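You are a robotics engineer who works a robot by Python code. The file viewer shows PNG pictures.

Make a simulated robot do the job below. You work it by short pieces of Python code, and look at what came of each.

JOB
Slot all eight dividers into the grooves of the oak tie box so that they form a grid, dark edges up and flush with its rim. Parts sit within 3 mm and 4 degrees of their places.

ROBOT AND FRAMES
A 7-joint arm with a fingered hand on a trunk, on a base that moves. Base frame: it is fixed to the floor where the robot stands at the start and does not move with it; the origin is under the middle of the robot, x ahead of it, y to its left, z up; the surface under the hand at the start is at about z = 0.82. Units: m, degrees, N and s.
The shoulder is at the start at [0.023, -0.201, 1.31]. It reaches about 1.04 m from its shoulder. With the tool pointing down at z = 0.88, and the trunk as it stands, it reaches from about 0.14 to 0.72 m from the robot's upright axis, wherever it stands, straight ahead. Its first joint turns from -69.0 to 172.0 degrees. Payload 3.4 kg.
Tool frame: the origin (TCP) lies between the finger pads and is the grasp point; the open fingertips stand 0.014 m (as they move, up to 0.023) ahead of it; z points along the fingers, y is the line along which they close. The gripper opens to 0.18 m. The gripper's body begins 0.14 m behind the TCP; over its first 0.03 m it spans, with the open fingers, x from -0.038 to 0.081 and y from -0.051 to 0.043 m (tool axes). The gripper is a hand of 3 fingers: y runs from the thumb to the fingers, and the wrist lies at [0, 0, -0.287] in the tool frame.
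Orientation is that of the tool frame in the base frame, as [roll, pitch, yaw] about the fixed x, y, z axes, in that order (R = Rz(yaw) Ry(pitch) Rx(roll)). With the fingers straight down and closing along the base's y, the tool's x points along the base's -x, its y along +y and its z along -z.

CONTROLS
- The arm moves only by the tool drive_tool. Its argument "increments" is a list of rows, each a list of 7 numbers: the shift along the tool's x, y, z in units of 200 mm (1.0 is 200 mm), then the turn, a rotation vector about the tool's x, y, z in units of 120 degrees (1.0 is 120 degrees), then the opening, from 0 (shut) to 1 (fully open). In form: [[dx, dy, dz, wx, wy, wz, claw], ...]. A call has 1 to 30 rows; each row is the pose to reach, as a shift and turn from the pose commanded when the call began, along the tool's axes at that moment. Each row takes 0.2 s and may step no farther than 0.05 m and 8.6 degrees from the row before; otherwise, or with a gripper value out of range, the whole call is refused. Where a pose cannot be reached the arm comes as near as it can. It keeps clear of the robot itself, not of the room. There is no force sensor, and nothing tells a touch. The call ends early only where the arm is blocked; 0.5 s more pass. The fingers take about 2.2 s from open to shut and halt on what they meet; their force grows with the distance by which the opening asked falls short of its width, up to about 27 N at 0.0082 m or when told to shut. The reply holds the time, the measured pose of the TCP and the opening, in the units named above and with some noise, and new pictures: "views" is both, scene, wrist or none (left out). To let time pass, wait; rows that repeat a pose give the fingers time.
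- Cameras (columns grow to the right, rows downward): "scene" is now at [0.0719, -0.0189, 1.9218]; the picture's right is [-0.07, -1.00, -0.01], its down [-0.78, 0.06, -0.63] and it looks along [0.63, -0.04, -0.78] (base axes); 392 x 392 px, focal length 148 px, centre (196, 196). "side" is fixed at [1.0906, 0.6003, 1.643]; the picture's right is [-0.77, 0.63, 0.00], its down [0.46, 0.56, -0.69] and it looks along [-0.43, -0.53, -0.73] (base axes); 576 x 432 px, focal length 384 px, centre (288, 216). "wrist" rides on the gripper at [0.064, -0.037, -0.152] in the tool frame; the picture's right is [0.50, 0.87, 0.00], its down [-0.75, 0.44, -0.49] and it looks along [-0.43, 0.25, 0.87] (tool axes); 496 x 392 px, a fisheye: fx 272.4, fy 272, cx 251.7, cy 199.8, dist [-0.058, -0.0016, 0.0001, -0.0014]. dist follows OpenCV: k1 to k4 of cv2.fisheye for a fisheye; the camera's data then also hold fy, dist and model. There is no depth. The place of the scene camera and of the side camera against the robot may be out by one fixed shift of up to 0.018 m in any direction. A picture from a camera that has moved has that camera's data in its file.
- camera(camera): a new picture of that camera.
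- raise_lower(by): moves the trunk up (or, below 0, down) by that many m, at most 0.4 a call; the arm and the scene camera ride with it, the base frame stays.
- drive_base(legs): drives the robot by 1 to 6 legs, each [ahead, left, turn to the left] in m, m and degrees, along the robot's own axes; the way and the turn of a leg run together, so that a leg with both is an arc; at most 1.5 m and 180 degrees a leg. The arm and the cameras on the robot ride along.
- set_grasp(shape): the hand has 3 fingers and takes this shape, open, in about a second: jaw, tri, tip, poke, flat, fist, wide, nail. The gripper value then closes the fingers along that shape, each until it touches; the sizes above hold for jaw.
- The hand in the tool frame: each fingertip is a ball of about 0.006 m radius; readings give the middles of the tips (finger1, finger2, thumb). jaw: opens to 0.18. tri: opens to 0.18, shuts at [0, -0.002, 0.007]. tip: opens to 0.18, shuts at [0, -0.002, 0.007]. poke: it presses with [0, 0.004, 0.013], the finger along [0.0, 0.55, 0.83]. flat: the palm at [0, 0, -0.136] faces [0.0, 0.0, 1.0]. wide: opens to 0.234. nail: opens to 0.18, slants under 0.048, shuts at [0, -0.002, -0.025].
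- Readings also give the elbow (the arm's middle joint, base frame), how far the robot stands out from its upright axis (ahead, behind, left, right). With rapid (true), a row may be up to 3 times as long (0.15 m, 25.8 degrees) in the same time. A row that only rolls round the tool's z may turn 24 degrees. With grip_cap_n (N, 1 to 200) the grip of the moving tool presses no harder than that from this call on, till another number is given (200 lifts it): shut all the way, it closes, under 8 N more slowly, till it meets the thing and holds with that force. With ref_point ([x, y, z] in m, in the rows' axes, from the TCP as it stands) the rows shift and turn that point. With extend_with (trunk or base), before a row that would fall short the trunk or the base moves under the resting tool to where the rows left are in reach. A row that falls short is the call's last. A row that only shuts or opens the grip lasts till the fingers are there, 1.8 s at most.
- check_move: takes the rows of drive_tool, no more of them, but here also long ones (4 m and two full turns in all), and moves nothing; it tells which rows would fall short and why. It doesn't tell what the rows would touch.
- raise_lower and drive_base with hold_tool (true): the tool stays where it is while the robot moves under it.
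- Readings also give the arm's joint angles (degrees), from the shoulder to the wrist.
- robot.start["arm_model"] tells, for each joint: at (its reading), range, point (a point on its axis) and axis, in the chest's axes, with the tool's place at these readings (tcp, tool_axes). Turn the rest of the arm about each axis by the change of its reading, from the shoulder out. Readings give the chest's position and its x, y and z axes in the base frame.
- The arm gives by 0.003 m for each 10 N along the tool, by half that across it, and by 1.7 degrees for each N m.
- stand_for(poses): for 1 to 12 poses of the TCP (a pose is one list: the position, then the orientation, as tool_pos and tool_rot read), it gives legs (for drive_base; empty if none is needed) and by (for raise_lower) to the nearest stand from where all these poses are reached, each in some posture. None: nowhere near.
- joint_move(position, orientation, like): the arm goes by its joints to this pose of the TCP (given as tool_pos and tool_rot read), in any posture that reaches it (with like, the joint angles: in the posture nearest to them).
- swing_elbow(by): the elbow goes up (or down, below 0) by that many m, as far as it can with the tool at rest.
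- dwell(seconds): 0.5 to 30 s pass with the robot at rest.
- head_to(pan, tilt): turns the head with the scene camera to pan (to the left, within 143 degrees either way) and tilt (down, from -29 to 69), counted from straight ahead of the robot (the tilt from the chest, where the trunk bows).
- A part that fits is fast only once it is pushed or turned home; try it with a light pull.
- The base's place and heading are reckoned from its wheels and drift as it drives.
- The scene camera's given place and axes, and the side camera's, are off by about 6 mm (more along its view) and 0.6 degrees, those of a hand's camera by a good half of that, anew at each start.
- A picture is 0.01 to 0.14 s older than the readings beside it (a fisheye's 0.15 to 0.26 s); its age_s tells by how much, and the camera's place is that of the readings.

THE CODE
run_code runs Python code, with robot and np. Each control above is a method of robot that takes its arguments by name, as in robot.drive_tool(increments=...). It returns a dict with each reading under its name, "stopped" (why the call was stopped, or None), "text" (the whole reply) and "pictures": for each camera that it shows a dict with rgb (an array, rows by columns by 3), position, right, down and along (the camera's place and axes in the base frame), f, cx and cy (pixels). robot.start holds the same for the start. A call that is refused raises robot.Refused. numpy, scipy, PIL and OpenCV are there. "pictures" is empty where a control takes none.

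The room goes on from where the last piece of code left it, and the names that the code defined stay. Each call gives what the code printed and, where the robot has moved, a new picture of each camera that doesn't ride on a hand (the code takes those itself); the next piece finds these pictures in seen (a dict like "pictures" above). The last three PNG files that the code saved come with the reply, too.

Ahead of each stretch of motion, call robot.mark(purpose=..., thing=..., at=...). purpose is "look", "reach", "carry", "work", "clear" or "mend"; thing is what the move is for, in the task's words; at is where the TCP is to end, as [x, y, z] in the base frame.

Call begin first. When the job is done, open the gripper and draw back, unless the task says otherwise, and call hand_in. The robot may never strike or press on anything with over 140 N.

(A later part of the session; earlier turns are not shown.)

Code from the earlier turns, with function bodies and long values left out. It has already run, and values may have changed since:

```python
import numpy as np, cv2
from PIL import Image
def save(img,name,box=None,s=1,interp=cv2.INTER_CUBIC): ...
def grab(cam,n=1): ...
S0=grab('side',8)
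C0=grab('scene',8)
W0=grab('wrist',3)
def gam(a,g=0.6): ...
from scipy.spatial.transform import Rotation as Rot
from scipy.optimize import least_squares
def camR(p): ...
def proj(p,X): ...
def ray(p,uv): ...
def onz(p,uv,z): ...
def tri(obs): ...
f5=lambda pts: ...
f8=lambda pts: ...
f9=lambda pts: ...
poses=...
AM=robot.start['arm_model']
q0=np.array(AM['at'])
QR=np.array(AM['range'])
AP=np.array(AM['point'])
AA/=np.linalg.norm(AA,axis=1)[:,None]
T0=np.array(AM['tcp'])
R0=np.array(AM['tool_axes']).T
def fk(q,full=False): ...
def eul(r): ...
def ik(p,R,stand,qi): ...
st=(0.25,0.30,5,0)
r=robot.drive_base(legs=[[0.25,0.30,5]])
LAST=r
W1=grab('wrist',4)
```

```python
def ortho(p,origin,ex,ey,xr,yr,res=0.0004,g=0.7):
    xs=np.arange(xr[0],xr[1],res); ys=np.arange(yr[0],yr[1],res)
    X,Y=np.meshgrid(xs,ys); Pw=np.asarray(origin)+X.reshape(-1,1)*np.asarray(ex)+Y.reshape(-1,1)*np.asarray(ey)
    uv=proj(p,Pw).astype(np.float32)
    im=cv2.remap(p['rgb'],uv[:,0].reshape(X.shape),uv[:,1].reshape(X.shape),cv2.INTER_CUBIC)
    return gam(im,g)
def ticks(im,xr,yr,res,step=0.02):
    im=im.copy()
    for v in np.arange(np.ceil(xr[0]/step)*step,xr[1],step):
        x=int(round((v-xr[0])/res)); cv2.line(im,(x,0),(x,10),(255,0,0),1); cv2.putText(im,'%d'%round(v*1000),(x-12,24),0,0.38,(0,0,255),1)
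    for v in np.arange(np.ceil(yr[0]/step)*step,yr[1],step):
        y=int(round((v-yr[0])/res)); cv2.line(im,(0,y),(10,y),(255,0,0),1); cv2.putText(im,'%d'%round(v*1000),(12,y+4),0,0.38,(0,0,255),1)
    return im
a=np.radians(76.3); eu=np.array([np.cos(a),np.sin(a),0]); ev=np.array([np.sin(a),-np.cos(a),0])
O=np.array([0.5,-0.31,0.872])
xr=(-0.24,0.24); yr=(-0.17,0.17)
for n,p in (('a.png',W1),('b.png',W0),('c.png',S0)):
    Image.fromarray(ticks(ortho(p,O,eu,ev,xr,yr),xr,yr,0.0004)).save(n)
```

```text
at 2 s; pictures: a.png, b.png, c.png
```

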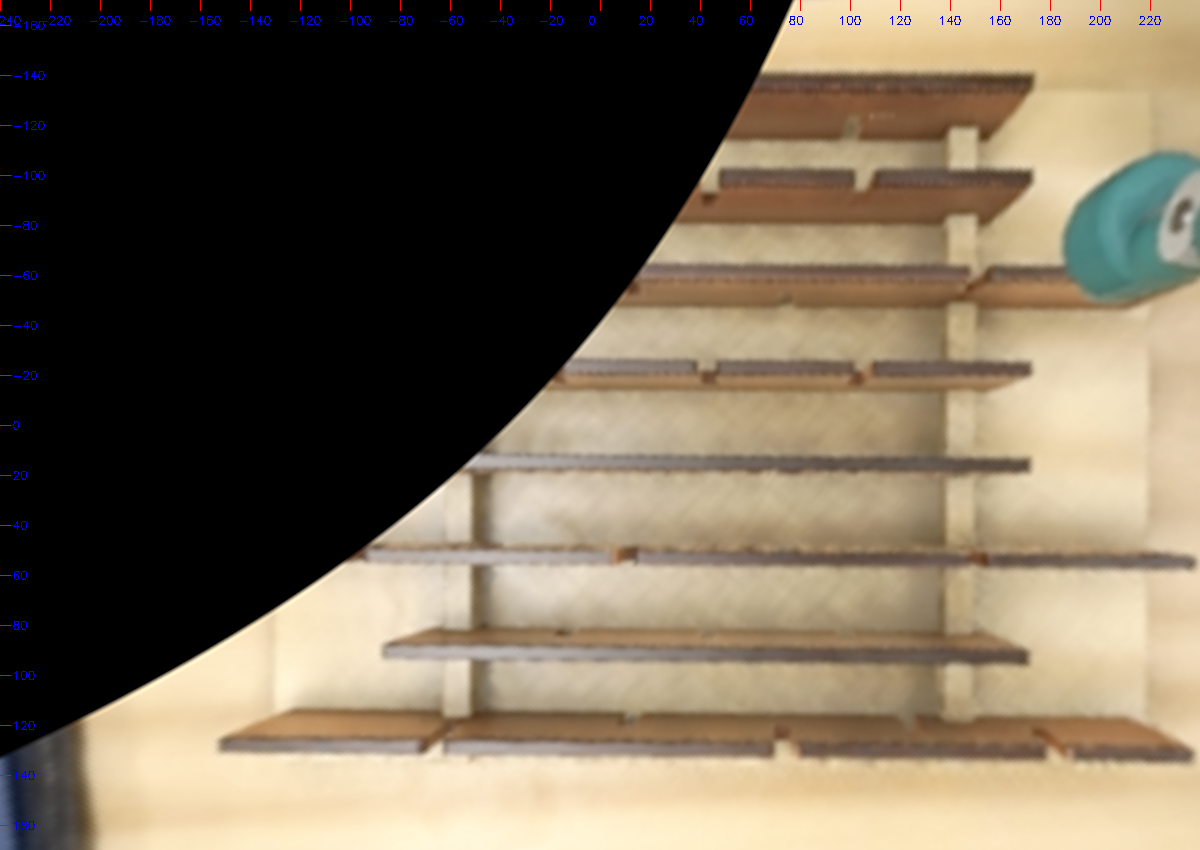

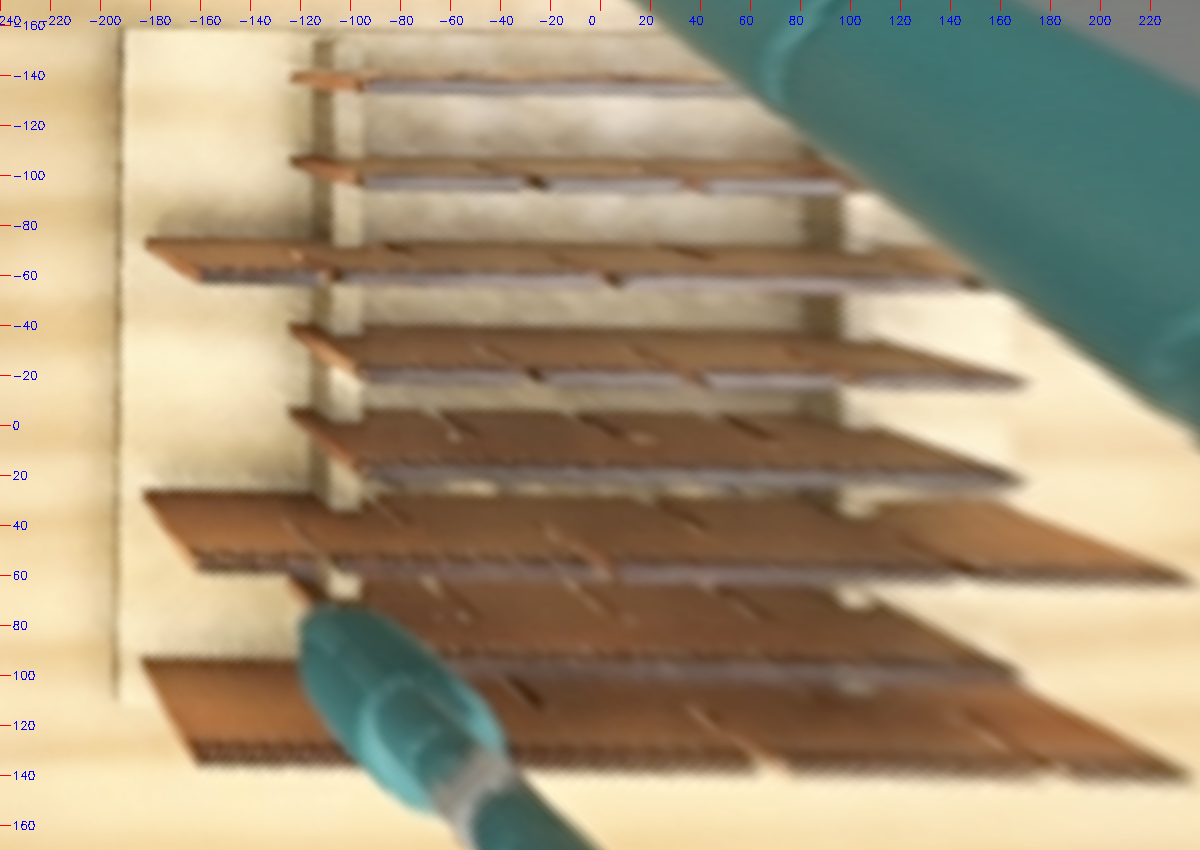

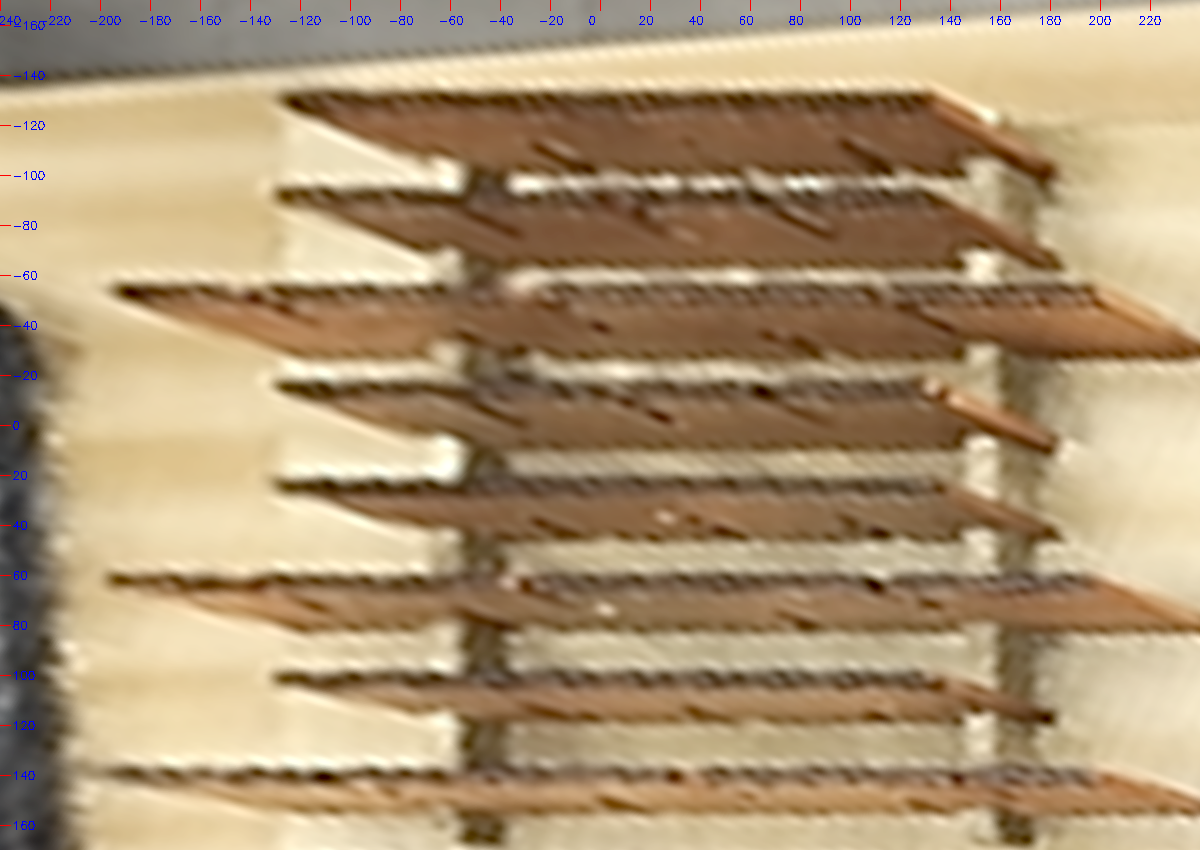

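```python
def tool_of(r): return np.array(r['tool_pos']),eul(r['tool_rot'])
tp,tR=tool_of(LAST)
print('cam in tool',tR.T@(W1['position']-tp), camR(W1)@tR)
tp0,tR0=tool_of(robot.start); print(tR0.T@(W0['position']-tp0), camR(W0)@tR0)
tips=np.array(LAST['fingertips'])@tR.T+tp
s=8; ims=[]
for t in tips:
    uv=proj(W1,t)[0]; x0,y0=int(uv[0])-35,int(uv[1])-30
    im=cv2.resize(gam(W1['rgb'][y0:y0+80,x0:x0+70]),None,fx=6,fy=6,interpolation=cv2.INTER_CUBIC)
    rad=0.006/np.linalg.norm(t-W1['position'])*272*6
    cv2.circle(im,(int((uv[0]-x0)*6),int((uv[1]-y0)*6)),int(rad),(255,0,0),1); ims.append(im)
Image.fromarray(np.hstack(ims)).save('a.png')
S1=grab('side',6)
im=cv2.resize(gam(S1['rgb'][30:150,185:290]),None,fx=9,fy=9,interpolation=cv2.INTER_LANCZOS4)
for t in tips:
    uv=proj(S1,t)[0]; cv2.circle(im,(int((uv[0]-185)*9),int((uv[1]-30)*9)),int(0.006/np.linalg.norm(t-S1['position'])*384*9),(255,0,0),1)
Image.fromarray(im).save('b.png')
print({a:b for a,b in S1.items() if a!='rgb'})
```

```text
cam in tool [ 0.0619 -0.038  -0.1519] [[ 0.5012  0.8654 -0.0019]
 [-0.7543  0.4358 -0.4911]
 [-0.4241  0.2476  0.8711]]
[ 0.0635 -0.0369 -0.1516] [[ 0.5     0.866  -0.0005]
 [-0.7534  0.4347 -0.4933]
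 [-0.4269  0.247   0.8699]]
{'position': array([1.0906, 0.6003, 1.643 ]), 'right': array([-0.7731,  0.6343,  0.    ]), 'down': array([ 0.4621,  0.5633, -0.685 ]), 'along': array([-0.4345, -0.5295, -0.7286]), 'f': 383.9, 'cx': 288.0, 'cy': 216.0, 'age_s': 0.061, 'read': {'stopped': None, 'text': 'taken', 'taken': ''}}
at 2 s; pictures: a.png, b.png
```

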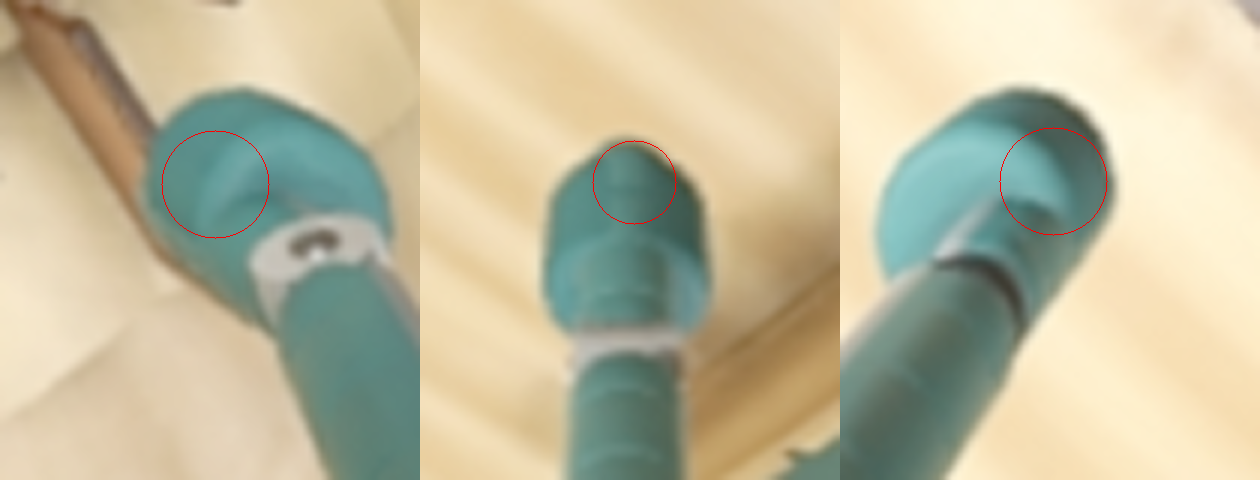

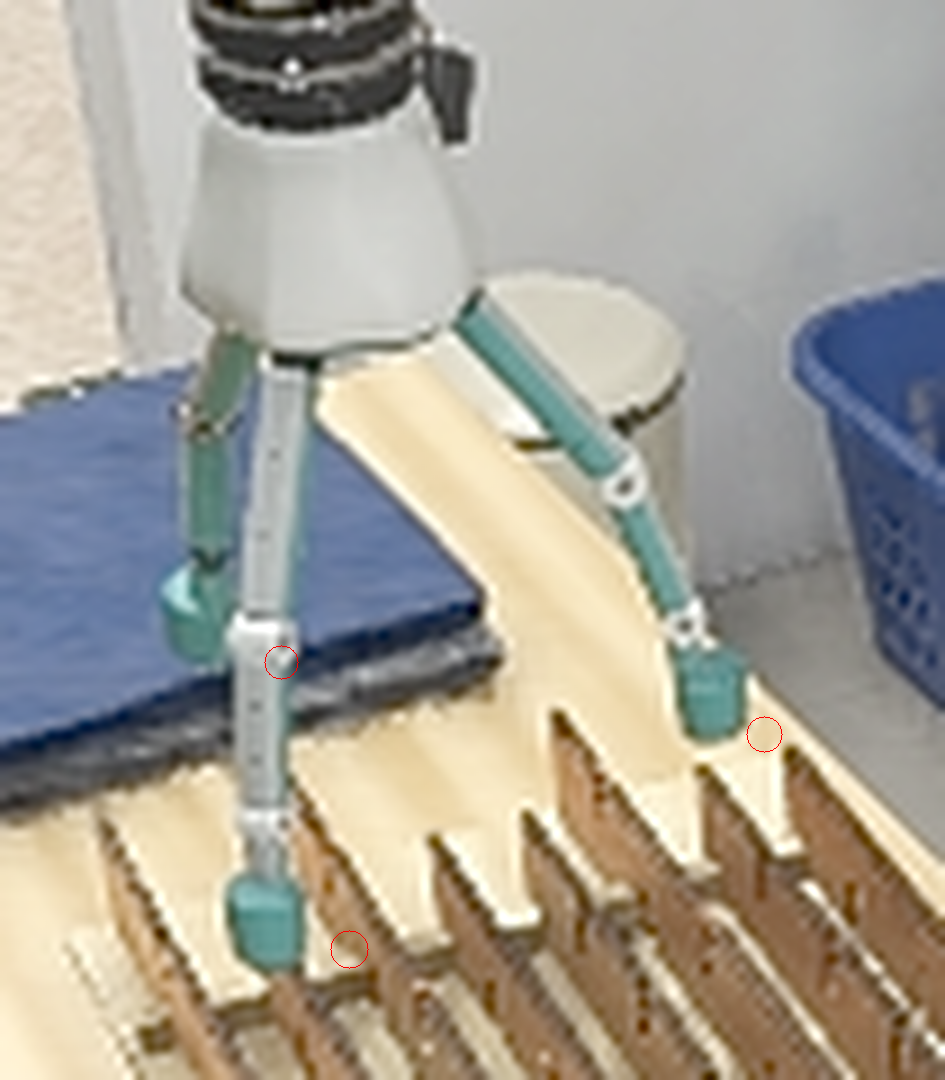

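```python
from scipy.spatial.transform import Slerp
# camera pose noise
ps=[robot.camera(camera='wrist')['pictures']['wrist'] for i in range(6)]
print(np.std([p['position'] for p in ps],0), np.std([p['right'] for p in ps],0), np.mean([p['position'] for p in ps],0))
def orth(M):
    U,_,Vt=np.linalg.svd(M); return U@Vt
c30,s30=np.cos(np.radians(30)),0.5
CAM_T=np.array([0.064,-0.037,-0.152]); CAM_R=orth(camR(W0)@tR0)   # rows: right, down, along in tool axes (nominal)
def wgrab(n=4):
    ps=[robot.camera(camera='wrist')['pictures']['wrist'] for i in range(n)]
    p=dict(ps[-1]); p['f32']=np.mean([q['rgb'].astype(np.float32) for q in ps],0); p['rgb']=np.clip(p['f32']+.5,0,255).astype(np.uint8)
    p['position']=np.mean([q['position'] for q in ps],0); R=orth(np.mean([camR(q) for q in ps],0))
    p['right'],p['down'],p['along']=R
    p['tR']=R.T@CAM_R; p['tp']=p['position']-p['tR']@CAM_T
    return p
def Rdown(yaw): return eul([180,0,yaw])
def yaw_of(R): return np.degrees(np.arctan2(R[1,0],R[0,0]))%360
def plan(p0,R0_,c0,wps,vmax=0.035,wmax=7.0,blend=0.03,acc=0.012,tail=0):
    """wps: list of (pos,R,claw[,vmax]); returns absolute poses per row on a corner-rounded, eased path"""
    Ps=[np.array(p0,float)]+[np.array(w[0],float) for w in wps]; Rs=[R0_]+[w[1] for w in wps]; Cs=[c0]+[w[2] for w in wps]
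    Vs=[(w[3] if len(w)>3 else vmax) for w in wps]
    n=len(wps); N=200; s=np.linspace(0,n,n*N+1)
    pos=np.array([np.interp(s,np.arange(n+1),[p[k] for p in Ps]) for k in range(3)]).T
    for i in range(1,n):
        la=np.linalg.norm(Ps[i]-Ps[i-1]); lb=np.linalg.norm(Ps[i+1]-Ps[i])
        if min(la,lb)<1e-5: continue
        b=min(blend,la*.5,lb*.5); fa,fb=b/la,b/lb
        i0,i1=int(round((i-fa)*N)),int(round((i+fb)*N)); A,B=pos[i0].copy(),pos[i1].copy()
        if i0>=i*N or i1<=i*N: continue
        t=np.r_[np.linspace(0,.5,i*N-i0+1)[:-1],np.linspace(.5,1,i1-i*N+1)][:,None]
        pos[i0:i1+1]=(1-t)**2*A+2*t*(1-t)*Ps[i]+t**2*B
    rot=Slerp(np.arange(n+1),Rot.from_matrix(np.array(Rs)))(s)
    cl=np.interp(s,np.arange(n+1),Cs)
    dl=np.linalg.norm(np.diff(pos,axis=0),axis=1); da=np.degrees((rot[1:]*rot[:-1].inv()).magnitude())
    ds=np.maximum.reduce([dl,da/wmax*vmax,np.abs(np.diff(cl))/0.09*vmax,np.full(len(dl),1e-9)])
    vl=np.repeat(Vs,N).astype(float); v=np.r_[0,np.minimum(vl[1:],vl[:-1]),0]
    for i in range(1,len(v)): v[i]=min(v[i],np.sqrt(v[i-1]**2+2*acc*ds[i-1]))
    for i in range(len(v)-2,-1,-1): v[i]=min(v[i],np.sqrt(v[i+1]**2+2*acc*ds[i]))
    T=np.r_[0,np.cumsum(ds/np.maximum((v[1:]+v[:-1])/2,1e-9))]; K=max(1,int(np.ceil(T[-1]-1e-6)))
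    sk=np.interp(np.arange(1,K+1)/K*T[-1],T,s); sk[-1]=n
    P=np.array([np.interp(sk,s,pos[:,k]) for k in range(3)]).T
    RR=Slerp(np.arange(n+1),Rot.from_matrix(np.array(Rs)))(sk).as_matrix(); C=np.interp(sk,np.arange(n+1),Cs)
    out=list(zip(P,RR,C)); return out+[out[-1]]*tail
def rows_of(p0,R0_,path):
    return [list(map(float,np.r_[R0_.T@(p-p0)/0.2,Rot.from_matrix(R0_.T@R).as_rotvec(degrees=True)/120,np.clip(c,0,1)])) for p,R,c in path]
class St: pass
G=St(); G.claw=1.0; G.log=[]
def brief(r):
    print('t',r['time_s'],'pos',r['tool_pos'],'rot',r['tool_rot'],'gap',r['finger_gap'],'stopped',r['stopped'],'\n  q',r['joint angles'],'tips',r['fingertips'],'trunk',r['trunk travel left (down, up)'])
def run(path,**kw):
    """path in absolute poses; increments are counted from the tracked commanded pose G.p,G.R"""
    global LAST
    while path:
        part,path=path[:30],path[30:]
        r=robot.drive_tool(increments=rows_of(G.p,G.R,part),**kw); LAST=r
        G.p,G.R,G.claw=part[-1]; G.log.append((G.p.copy(),G.R.copy(),G.claw,r['tool_pos'],r['tool_rot']))
        if r['stopped']: print('STOPPED',r['text']); break
    brief(r); return r
def go(wps,kw={},**k): return run(plan(G.p,G.R,G.claw,wps,**k),**kw)
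def check(wps,**k):
    path=plan(G.p,G.R,G.claw,wps,**k); print(len(path),robot.check_move(increments=rows_of(G.p,G.R,path[:30]))['text'])
W1b=wgrab(6); G.p,G.R=W1b['tp'].copy(),W1b['tR'].copy(); print(G.p,Rot.from_matrix(G.R).as_euler('xyz',degrees=True))
tgt=O+eu*(0.043-0.030)+ev*(-0.0225-0.003); tgt[2]=0.965
wps=[(tgt,Rdown(256.3),0.2)]
check(wps)
robot.mark(purpose="reach",thing="first short divider with top notches",at=[float(x) for x in tgt])
go(wps)
W2=wgrab(6); print(W2['tp'],Rot.from_matrix(W2['tR']).as_euler('xyz',degrees=True),G.p)
save(W2['rgb'],'a.png',None,2.5)
```

```text
[0. 0. 0.] [0. 0. 0.] [ 0.5421 -0.2682  1.2034]
[ 0.602  -0.2261  1.051 ] [-179.8979   -0.267  -175.0198]
14 every row is in reach
fingertips at the last pose, as now bent (base frame): [[0.41, -0.36, 0.958], [0.449, -0.199, 0.958], [0.569, -0.314, 0.958]]
t 6.4 pos [0.4761, -0.2896, 0.9652] rot [180.0, 0.2, -103.8] gap 0.0336 stopped None 
  q [62.8, 121.8, -86.6, 104.9, -80.8, 66.7, 0.4] tips [[0.0209, 0.0119, 0.0078], [-0.0203, 0.0125, 0.0079], [-0.0006, -0.0238, 0.009]] trunk [-0.416, 0.127]
[ 0.4764 -0.2905  0.9647] [-179.9577    0.1423 -103.8786] [ 0.4783 -0.2913  0.965 ]
at 6 s; pictures: scene, side, a.png
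```

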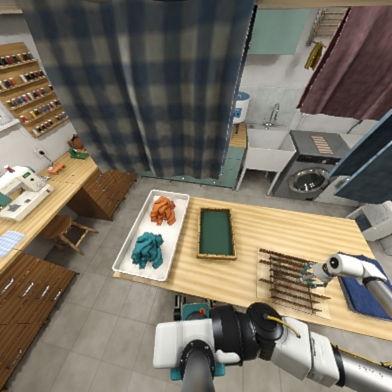

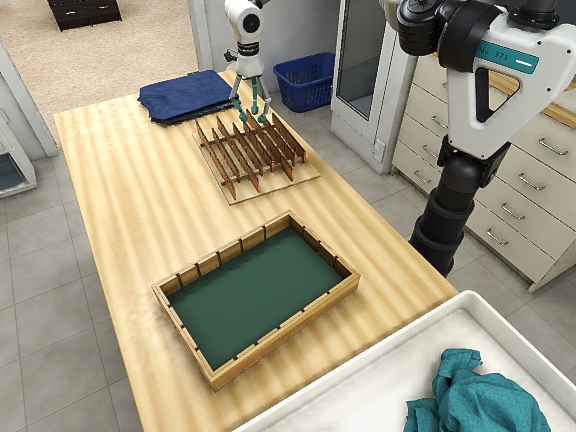

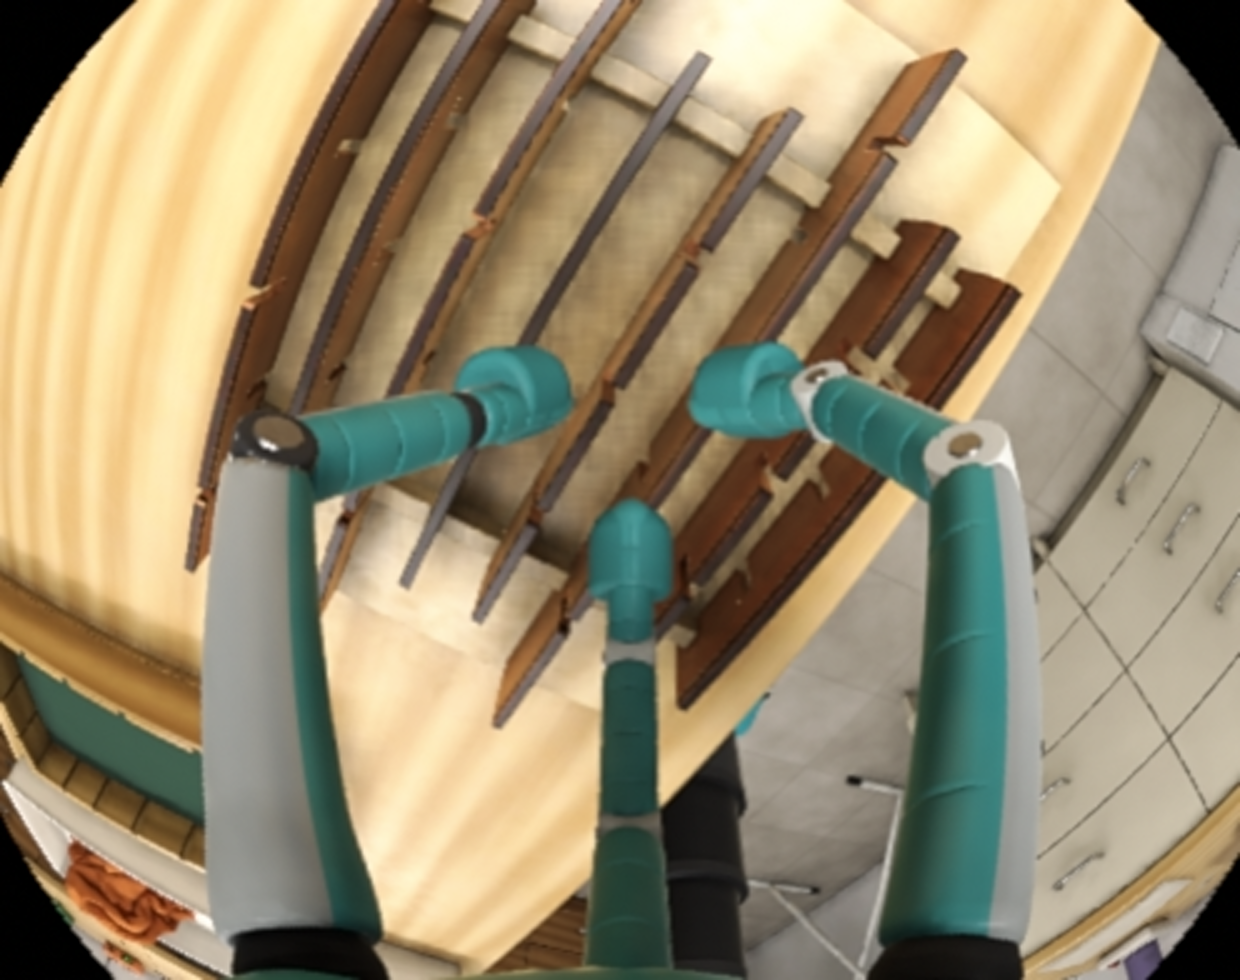

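```python
xr=(-0.2,0.26); yr=(-0.16,0.16)
Image.fromarray(ticks(ortho(W2,O,eu,ev,xr,yr),xr,yr,0.0004)).save('a.png')
S2=grab('side',6)
save(gam(S2['rgb']),'b.png',(215,55,295,135),12,cv2.INTER_LANCZOS4)
for n,a,b in [('D3 end',(807,320),(405,584)),('D4 end',(864,276),(478,620)),('D4 notch3',(785,177),(537,517)),('D4 notch2',(704,80),(612,396)),('D0 end',(711,528),(190,570)),('D0 n3',(516,322),(253,298)),('D2 n3',(540,130),(478,225)),('D7 end',(1016,165),(682,705))]:
    X=tri([(W1,np.array(a)/2.5),(W2,np.array(b)/2.5)]); print(n,X,(X-O)@eu,(X-O)@ev,proj(W1,X)[0]*2.5-a,proj(W2,X)[0]*2.5-b)
```

```text
D3 end [ 0.5538 -0.139   0.8522] 0.17892789060707806 0.011806207668093241 [ 4.6481 -2.7711] [-4.9812 -3.1585]
D4 end [ 0.5135 -0.1305  0.8551] 0.1775646931086403 -0.02944010885597308 [ 5.0081 -3.2943] [-5.7949 -3.4298]
D4 notch3 [ 0.4974 -0.1969  0.8506] 0.10927902943327597 -0.029299079512486306 [ 6.4048 -4.5488] [-8.1355 -4.7091]
D4 notch2 [ 0.4794 -0.2612  0.8453] 0.0425269474616709 -0.03154456385732789 [ 6.0732 -4.5067] [-8.368  -4.8998]
D0 end [ 0.6882 -0.1036  0.8556] 0.24509249296229835 0.13394613299946648 [ 2.2341 -1.0101] [-1.9077 -1.399 ]
D0 n3 [ 0.6513 -0.2663  0.8414] 0.07831516596445774 0.13663554983496398 [ 1.3198 -0.5392] [-1.1126 -0.9979]
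D2 n3 [ 0.5532 -0.3161  0.8264] 0.006632040320088734 0.053138416865290646 [ 3.6136 -1.8918] [-3.7999 -3.0415]
D7 end [ 0.3939 -0.0998  0.854 ] 0.17912353432805822 -0.1528443013532255 [ 3.8764 -3.2951] [-5.5241 -2.74  ]
at 6 s; pictures: a.png, b.png
```

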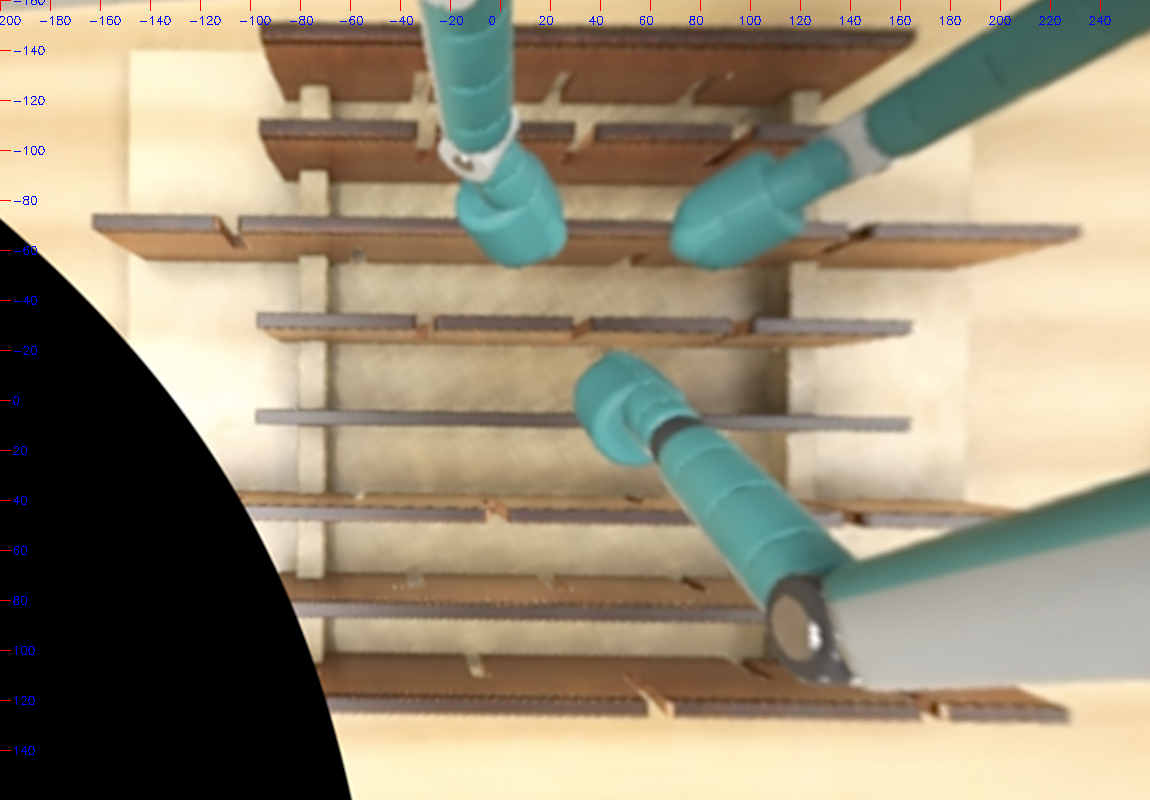

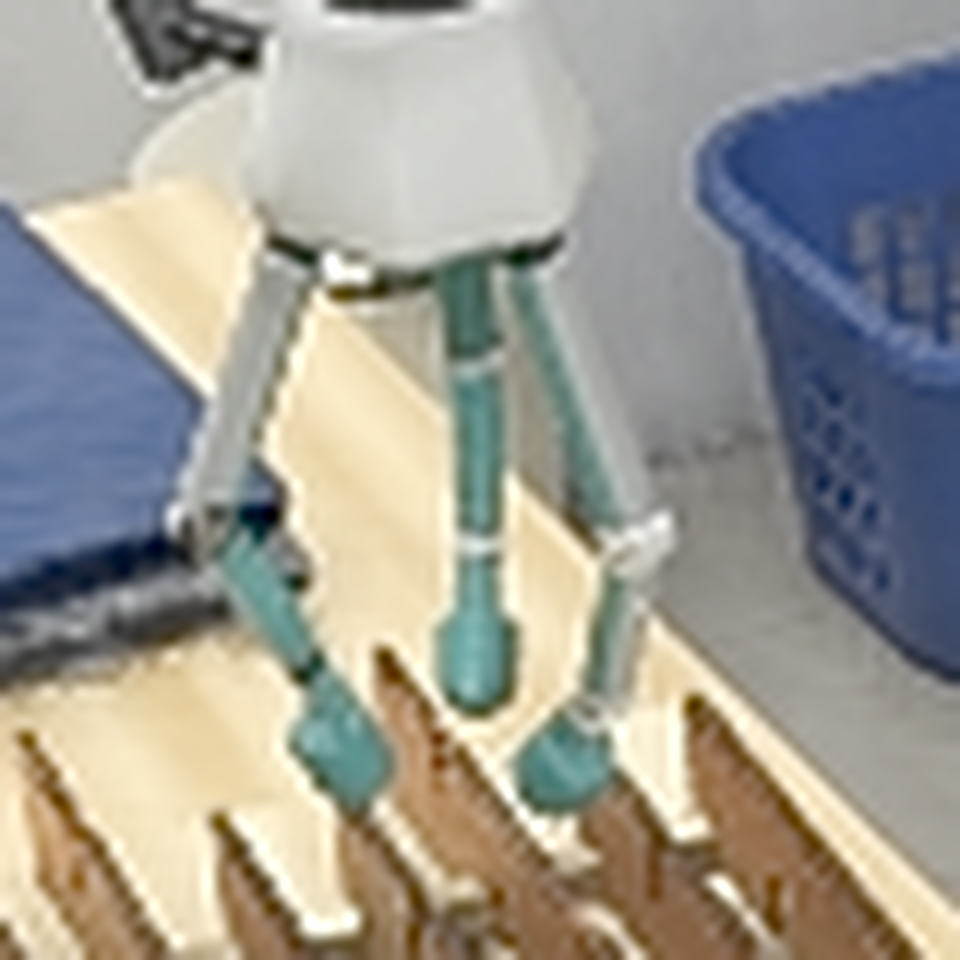

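```python
W0['tR']=orth(camR(W0)).T@CAM_R; W0['tp']=W0['position']-W0['tR']@CAM_T; W0['f32']=W0['rgb'].astype(np.float32)
def o2px(p,xy,x0,y0,res=0.0004): return proj(p,O+eu*(x0+xy[0]*res)+ev*(y0+xy[1]*res))[0]
def camof(p,he,dv=None):
    """true camera from tool pose, hand-eye correction he(6) and view correction dv(6, base frame about TCP)"""
    tR=p['tR']; tp=p['tp']
    if dv is not None: tR=Rot.from_rotvec(dv[3:]).as_matrix()@tR; tp=tp+dv[:3]
    q=dict(p); q['position']=tp+tR@(CAM_T+he[:3]); R=(tR@Rot.from_rotvec(he[3:6]).as_matrix()@CAM_R.T).T
    q['right'],q['down'],q['along']=R; return q
LONG=(0,2,5)
obs=[]
for k,xy in {(7,'+'):(1034,82),(6,'+'):(1033,177),(4,'+'):(1032,368),(3,'+'):(1031,465),(2,'+'):(1194,562),(1,'+'):(1029,657),(0,'+'):(1193,753),(0,'-'):(220,744),(1,'-'):(383,651),(4,0):(707,367),(4,1):(864,368),(6,0):(709,177),(6,1):(866,177),(2,'n'):(623,557),(0,'n'):(787,749)}.items(): obs.append((1,k,o2px(W1,xy,-0.24,-0.17)))
for k,xy in {(7,'-'):(260,29),(7,'+'):(915,37),(6,'-'):(260,127),(5,'-'):(93,221),(5,'+'):(1081,232),(4,'-'):(257,320),(4,'+'):(911,327),(3,'-'):(256,416),(3,'+'):(910,424),(0,'+'):(1070,716),(4,-1):(425,321),(4,0):(583,324),(4,1):(744,326),(2,'n'):(497,514),(0,'n'):(662,709)}.items(): obs.append((2,k,o2px(W2,xy,-0.2,-0.16)))
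for k,xy in {(7,'-'):(368,87),(6,'-'):(366,181),(5,'-'):(201,275),(4,'-'):(364,375),(3,'-'):(361,470),(2,'-'):(196,565),(0,'-'):(198,757),(4,'+'):(1028,382),(3,'+'):(1025,482),(2,'+'):(1192,580),(1,'+'):(1020,675),(0,'+'):(1188,773)}.items(): obs.append((0,k,o2px(W0,xy,-0.24,-0.17)))
VW=[W0,W1b,W2]
def rp(x,k):
    cx,cy,cz,yaw,Ll,Ls,pit,sp,n3=x[:9]; u_=np.array([np.cos(yaw),np.sin(yaw),0]); v_=np.array([np.sin(yaw),-np.cos(yaw),0])
    i,t=k; L=Ll if i in LONG else Ls
    u={'+':L/2,'-':-L/2,'n':n3 if i==0 else -n3}.get(t) if isinstance(t,str) else t*sp
    return np.array([cx,cy,cz])+u*u_+(3.5-i)*pit*v_
def res(x,sig1):
    he=x[9:15]; dv=x[15:].reshape(3,6); cams=[camof(VW[i],he,dv[i]) for i in range(3)]
    r=[(proj(cams[v],rp(x,k))[0]-uv)/0.5 for v,k,uv in obs]
    return np.r_[np.ravel(r),he[:3]/0.003,he[3:]/0.005,dv[0]/[.01,.01,.0007,.002,.002,.01],dv[1]/([.0005*sig1]*3+[.0015*sig1]*3),dv[2]/([.0005]*3+[.0015]*3)]
x0=np.r_[0.51,-0.27,0.872,np.radians(76.3),0.39,0.26,0.038,0.063,0.033,np.zeros(24)]
for sig1 in (1,10):
    s=least_squares(res,x0,args=(sig1,)); print(s.cost*2,np.std(s.fun[:len(obs)*2])*0.5); print(s.x[:9],np.degrees(s.x[3]),'\nhe',s.x[9:12],np.degrees(s.x[12:15]),'\n',s.x[15:].reshape(3,6))
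    print('sd',np.sqrt(np.diag(np.linalg.inv(s.jac.T@s.jac)))[:15])
print(W1b['position'],W1['position'],np.abs(W1b['f32']-W1['rgb']).mean())
```

```text
30.50579678168766 0.2064370656313284
[ 0.5071 -0.2786  0.8757  1.3217  0.3857  0.2564  0.0378  0.0624  0.0329] 75.72816999167793 
he [-0.0011 -0.0086  0.0001] [ 0.4109  0.1798 -0.0068] 
 [[ 0.0027  0.0131  0.0001 -0.0001 -0.0001  0.0004]
 [-0.0001 -0.0002  0.0003 -0.0004  0.0004 -0.0015]
 [ 0.0001  0.0002 -0.0004  0.      0.0001  0.0016]]
sd [0.0011 0.001  0.004  0.005  0.0035 0.0024 0.0003 0.0006 0.0004 0.001  0.0011 0.003  0.002  0.002  0.0049]
17.939753012436494 0.19422950400973815
[ 0.5007 -0.2779  0.8745  1.3198  0.3885  0.2583  0.0381  0.0628  0.0331] 75.6188018111387 
he [ 0.0003 -0.0029  0.    ] [ 0.2951  0.1401 -0.0248] 
 [[-0.0044  0.0057  0.0001 -0.0004 -0.     -0.0014]
 [-0.0045 -0.0054  0.0017 -0.0035  0.     -0.005 ]
 [ 0.0001  0.     -0.0001 -0.0002 -0.      0.0002]]
sd [0.0025 0.0027 0.0049 0.0052 0.006  0.0041 0.0006 0.001  0.0006 0.0024 0.0024 0.003  0.0023 0.0023 0.0049]
[ 0.5421 -0.2682  1.2034] [ 0.5421 -0.2682  1.2034] 0.863715
at 6 s; pictures: none, as the robot has not moved
```

```python
print(LAST['text'])
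r=robot.dwell(seconds=0.5); print(r['text'])
W2b=wgrab(6); print(W2b['tp'],Rot.from_matrix(W2b['tR']).as_euler('xyz',degrees=True),W2b['age_s'])
def shift(a,b,box):
    g=lambda p: cv2.cvtColor(p['f32'],cv2.COLOR_RGB2GRAY)[box[1]:box[3],box[0]:box[2]]
    M=np.eye(2,3,dtype=np.float32); cv2.findTransformECC(g(a),g(b),M,cv2.MOTION_TRANSLATION,(3,100,1e-6),None,1); return M[:,2]
print(shift(W2,W2b,(180,10,380,130)),shift(W2,W2b,(140,210,230,300)),shift(W2,W2b,(230,220,275,380)))
```

```text
time_s: 6.4
tool_pos: [0.4761, -0.2896, 0.9652]
tool_rot: [180.0, 0.2, -103.8]
finger_gap: 0.0336
shape: jaw
fingertips: [[0.0209, 0.0119, 0.0078], [-0.0203, 0.0125, 0.0079], [-0.0006, -0.0238, 0.009]]
joint angles: [62.8, 121.8, -86.6, 104.9, -80.8, 66.7, 0.4]
elbow: [0.1487, -0.2382, 1.3907]
joints allow a turn about the tool's z of: [270.0, -170.0]
trunk travel left (down, up): [-0.416, 0.127]
robot x, y, heading: [0.2316, 0.3136, 4.8]
stands out: [0.29, 0.291, 0.268, 0.737]
chest position: [0.2364, 0.3064, 1.308]
chest axes: [[0.9963, 0.0847, -0.0111], [-0.0846, 0.9964, 0.0066], [0.0116, -0.0057, 0.9999]]
head pan, tilt: [-3.9, 51.1]
time_s: 6.9
tool_pos: [0.476, -0.2896, 0.9653]
tool_rot: [180.0, 0.2, -103.8]
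finger_gap: 0.0336
shape: jaw
fingertips: [[0.0209, 0.0119, 0.0078], [-0.0203, 0.0125, 0.0079], [-0.0006, -0.0238, 0.009]]
joint angles: [62.8, 121.8, -86.6, 104.9, -80.8, 66.7, 0.4]
elbow: [0.1487, -0.2382, 1.3907]
trunk travel left (down, up): [-0.416, 0.127]
robot x, y, heading: [0.2317, 0.3136, 4.8]
stands out: [0.29, 0.291, 0.268, 0.737]
chest position: [0.2364, 0.3064, 1.308]
chest axes: [[0.9963, 0.0847, -0.011], [-0.0846, 0.9964, 0.0066], [0.0116, -0.0057, 0.9999]]
head pan, tilt: [-3.9, 51.1]
[ 0.4763 -0.2904  0.9648] [-179.9663    0.1523 -103.8839] 0.243
[ 0.3423 -1.2216] [ 0.3231 -1.3527] [ 0.0027 -0.4835]
at 7 s; pictures: scene, side
```

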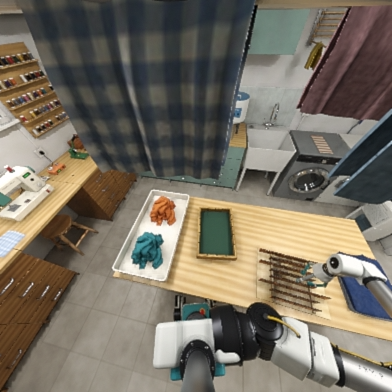

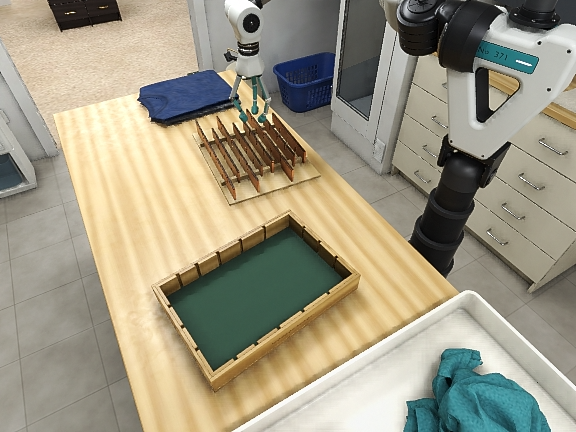

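```python
from scipy.ndimage import map_coordinates, gaussian_filter, binary_dilation
def fingermask(p):
    a=p['f32']; R_,G_,B_=a[...,0],a[...,1],a[...,2]
    teal=(G_>R_*1.25+4)&(B_>G_*0.84)
    m=binary_dilation(teal,iterations=4)
    pm=np.zeros(m.shape,np.uint8)
    for poly in ([(80,392),(78,250),(86,175),(100,158),(135,160),(140,260),(160,392)],[(345,392),(365,260),(366,160),(405,160),(420,200),(422,260),(415,392)],[(236,392),(236,230),(268,230),(270,392)]):
        cv2.fillPoly(pm,[np.array(poly,np.int32)],1)
    return m|(pm>0)|binary_dilation(a.sum(2)<25,iterations=4)&(np.hypot(*np.meshgrid(np.arange(496)-251.7,np.arange(392)-199.8))>240)
def occluded(C,X,boxes,eps=2e-4):
    d=C-X; occ=np.zeros(len(X),bool); inv=1/np.where(np.abs(d)<1e-12,1e-12,d)
    for lo,hi in boxes:
        t1=(np.array(lo)+eps-X)*inv; t2=(np.array(hi)-eps-X)*inv
        tn=np.minimum(t1,t2).max(1); tf=np.maximum(t1,t2).min(1); occ|=(tn<tf)&(tf>0)&(tn<1)
    return occ
def measure(p,cam,X,T,rng=2.5,pol=None,ming=4.0,tl=1.5):
    """subpixel edge along the projected normal. returns uv_meas, n, strength, ok"""
    uv=proj(cam,X); t=proj(cam,X+T*1e-4)-uv; t/=np.maximum(np.linalg.norm(t,axis=1),1e-12)[:,None]; n=np.c_[-t[:,1],t[:,0]]
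    st=0.125; s=np.arange(-rng-1,rng+1+1e-6,st); offs=np.linspace(-tl,tl,5)
    if 'spl' not in p:
        from scipy.ndimage import spline_filter
        p['spl']=[spline_filter(gaussian_filter(p['f32'][...,c].astype(float),0.4),3) for c in range(3)]
    Q=uv[:,None,None,:]+s[None,:,None,None]*n[:,None,None,:]+offs[None,None,:,None]*t[:,None,None,:]+PIXOFF
    prof=np.stack([map_coordinates(p['spl'][c],[Q[...,1],Q[...,0]],order=3,prefilter=False,mode='nearest').mean(2) for c in range(3)],-1)
    g=np.gradient(prof,st,axis=1); gm=np.linalg.norm(g,axis=2)/np.sqrt(3)
    if pol is not None:   # pol: 3D vector pointing to the brighter side (or zeros)
        sg=np.sign(((proj(cam,X+pol*1e-4)-uv)*n).sum(1)); gs=g.mean(2)
        gm=np.where((sg[:,None]!=0)&(gs*sg[:,None]<0),0,gm)
    pk=(gm[:,1:-1]>gm[:,:-2])&(gm[:,1:-1]>=gm[:,2:])&(np.abs(s[1:-1])<=rng)[None]
    sc=np.where(pk,gm[:,1:-1]*np.exp(-0.5*(s[1:-1]/(rng*0.8))**2),0); k=sc.argmax(1)+1; i=np.arange(len(X))
    a,b,c=gm[i,k-1],gm[i,k],gm[i,k+1]; d=s[k]+st*0.5*(a-c)/np.minimum(a-2*b+c,-1e-9)
    h,w=p['f32'].shape[:2]; ok=(sc.max(1)>0)&(b>ming)&(uv[:,0]>3)&(uv[:,0]<w-4)&(uv[:,1]>3)&(uv[:,1]<h-4)
    if p.get('model')=='fisheye':
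        if 'mask' not in p: p['mask']=fingermask(p)
        ui=np.clip(np.round(uv).astype(int),0,[w-1,h-1]); ok&=~p['mask'][ui[:,1],ui[:,0]]
    return uv+n*d[:,None],n,b,ok
PIXOFF=np.array([0.,0.])
def seg(A,B,n,pol=(0,0,0)):
    A=np.array(A,float);B=np.array(B,float); f=(np.arange(n)+.5)/n; d=(B-A)/np.linalg.norm(B-A)
    return np.c_[A+f[:,None]*(B-A),np.tile(d,(n,1)),np.tile(pol,(n,1))]
def draw(p,cam,pts,name,s=2.5,box=None,pts2=None,g=0.7):
    x0,y0,x1,y1=box or (0,0,p['rgb'].shape[1],p['rgb'].shape[0])
    im=cv2.resize(gam(p['rgb'][y0:y1,x0:x1],g),None,fx=s,fy=s,interpolation=cv2.INTER_CUBIC)
    for arr,col in ((proj(cam,pts) if pts is not None and len(pts) else [],(255,0,0)),(pts2 if pts2 is not None else [],(0,0,255))):
        for u,v in arr:
            if np.isfinite(u+v) and abs(u)<2000 and abs(v)<2000: cv2.circle(im,(int(round(((u+PIXOFF[0]-x0+.5)*s-.5)*16)),int(round(((v+PIXOFF[1]-y0+.5)*s-.5)*16))),14,col,-1,cv2.LINE_AA,4)
    Image.fromarray(im).save(name)
# side view of D5..D7 and D0,D1 in their own planes to read height and notch form
he=np.zeros(6); cam=camof(W2b,he)
ims=[]
for v in (-0.1435,-0.1055,-0.068):
    ims.append(ortho(W2b,O+ev*v,eu,[0,0,-1],(-0.18,0.25),(-0.015,0.075),0.00035,0.5))
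ims.append(ortho(W2b,O+ev*0.1225,eu,[0,0,-1],(-0.18,0.25),(-0.015,0.075),0.00035,0.5))
Image.fromarray(np.vstack([ticks(i,(-0.18,0.25),(-0.015,0.075),0.00035,0.02) for i in ims])).save('a.png')
save(gam(W2b['rgb'],0.6),'b.png',(260,10,420,150),8)
```

```text
at 7 s; pictures: a.png, b.png
```

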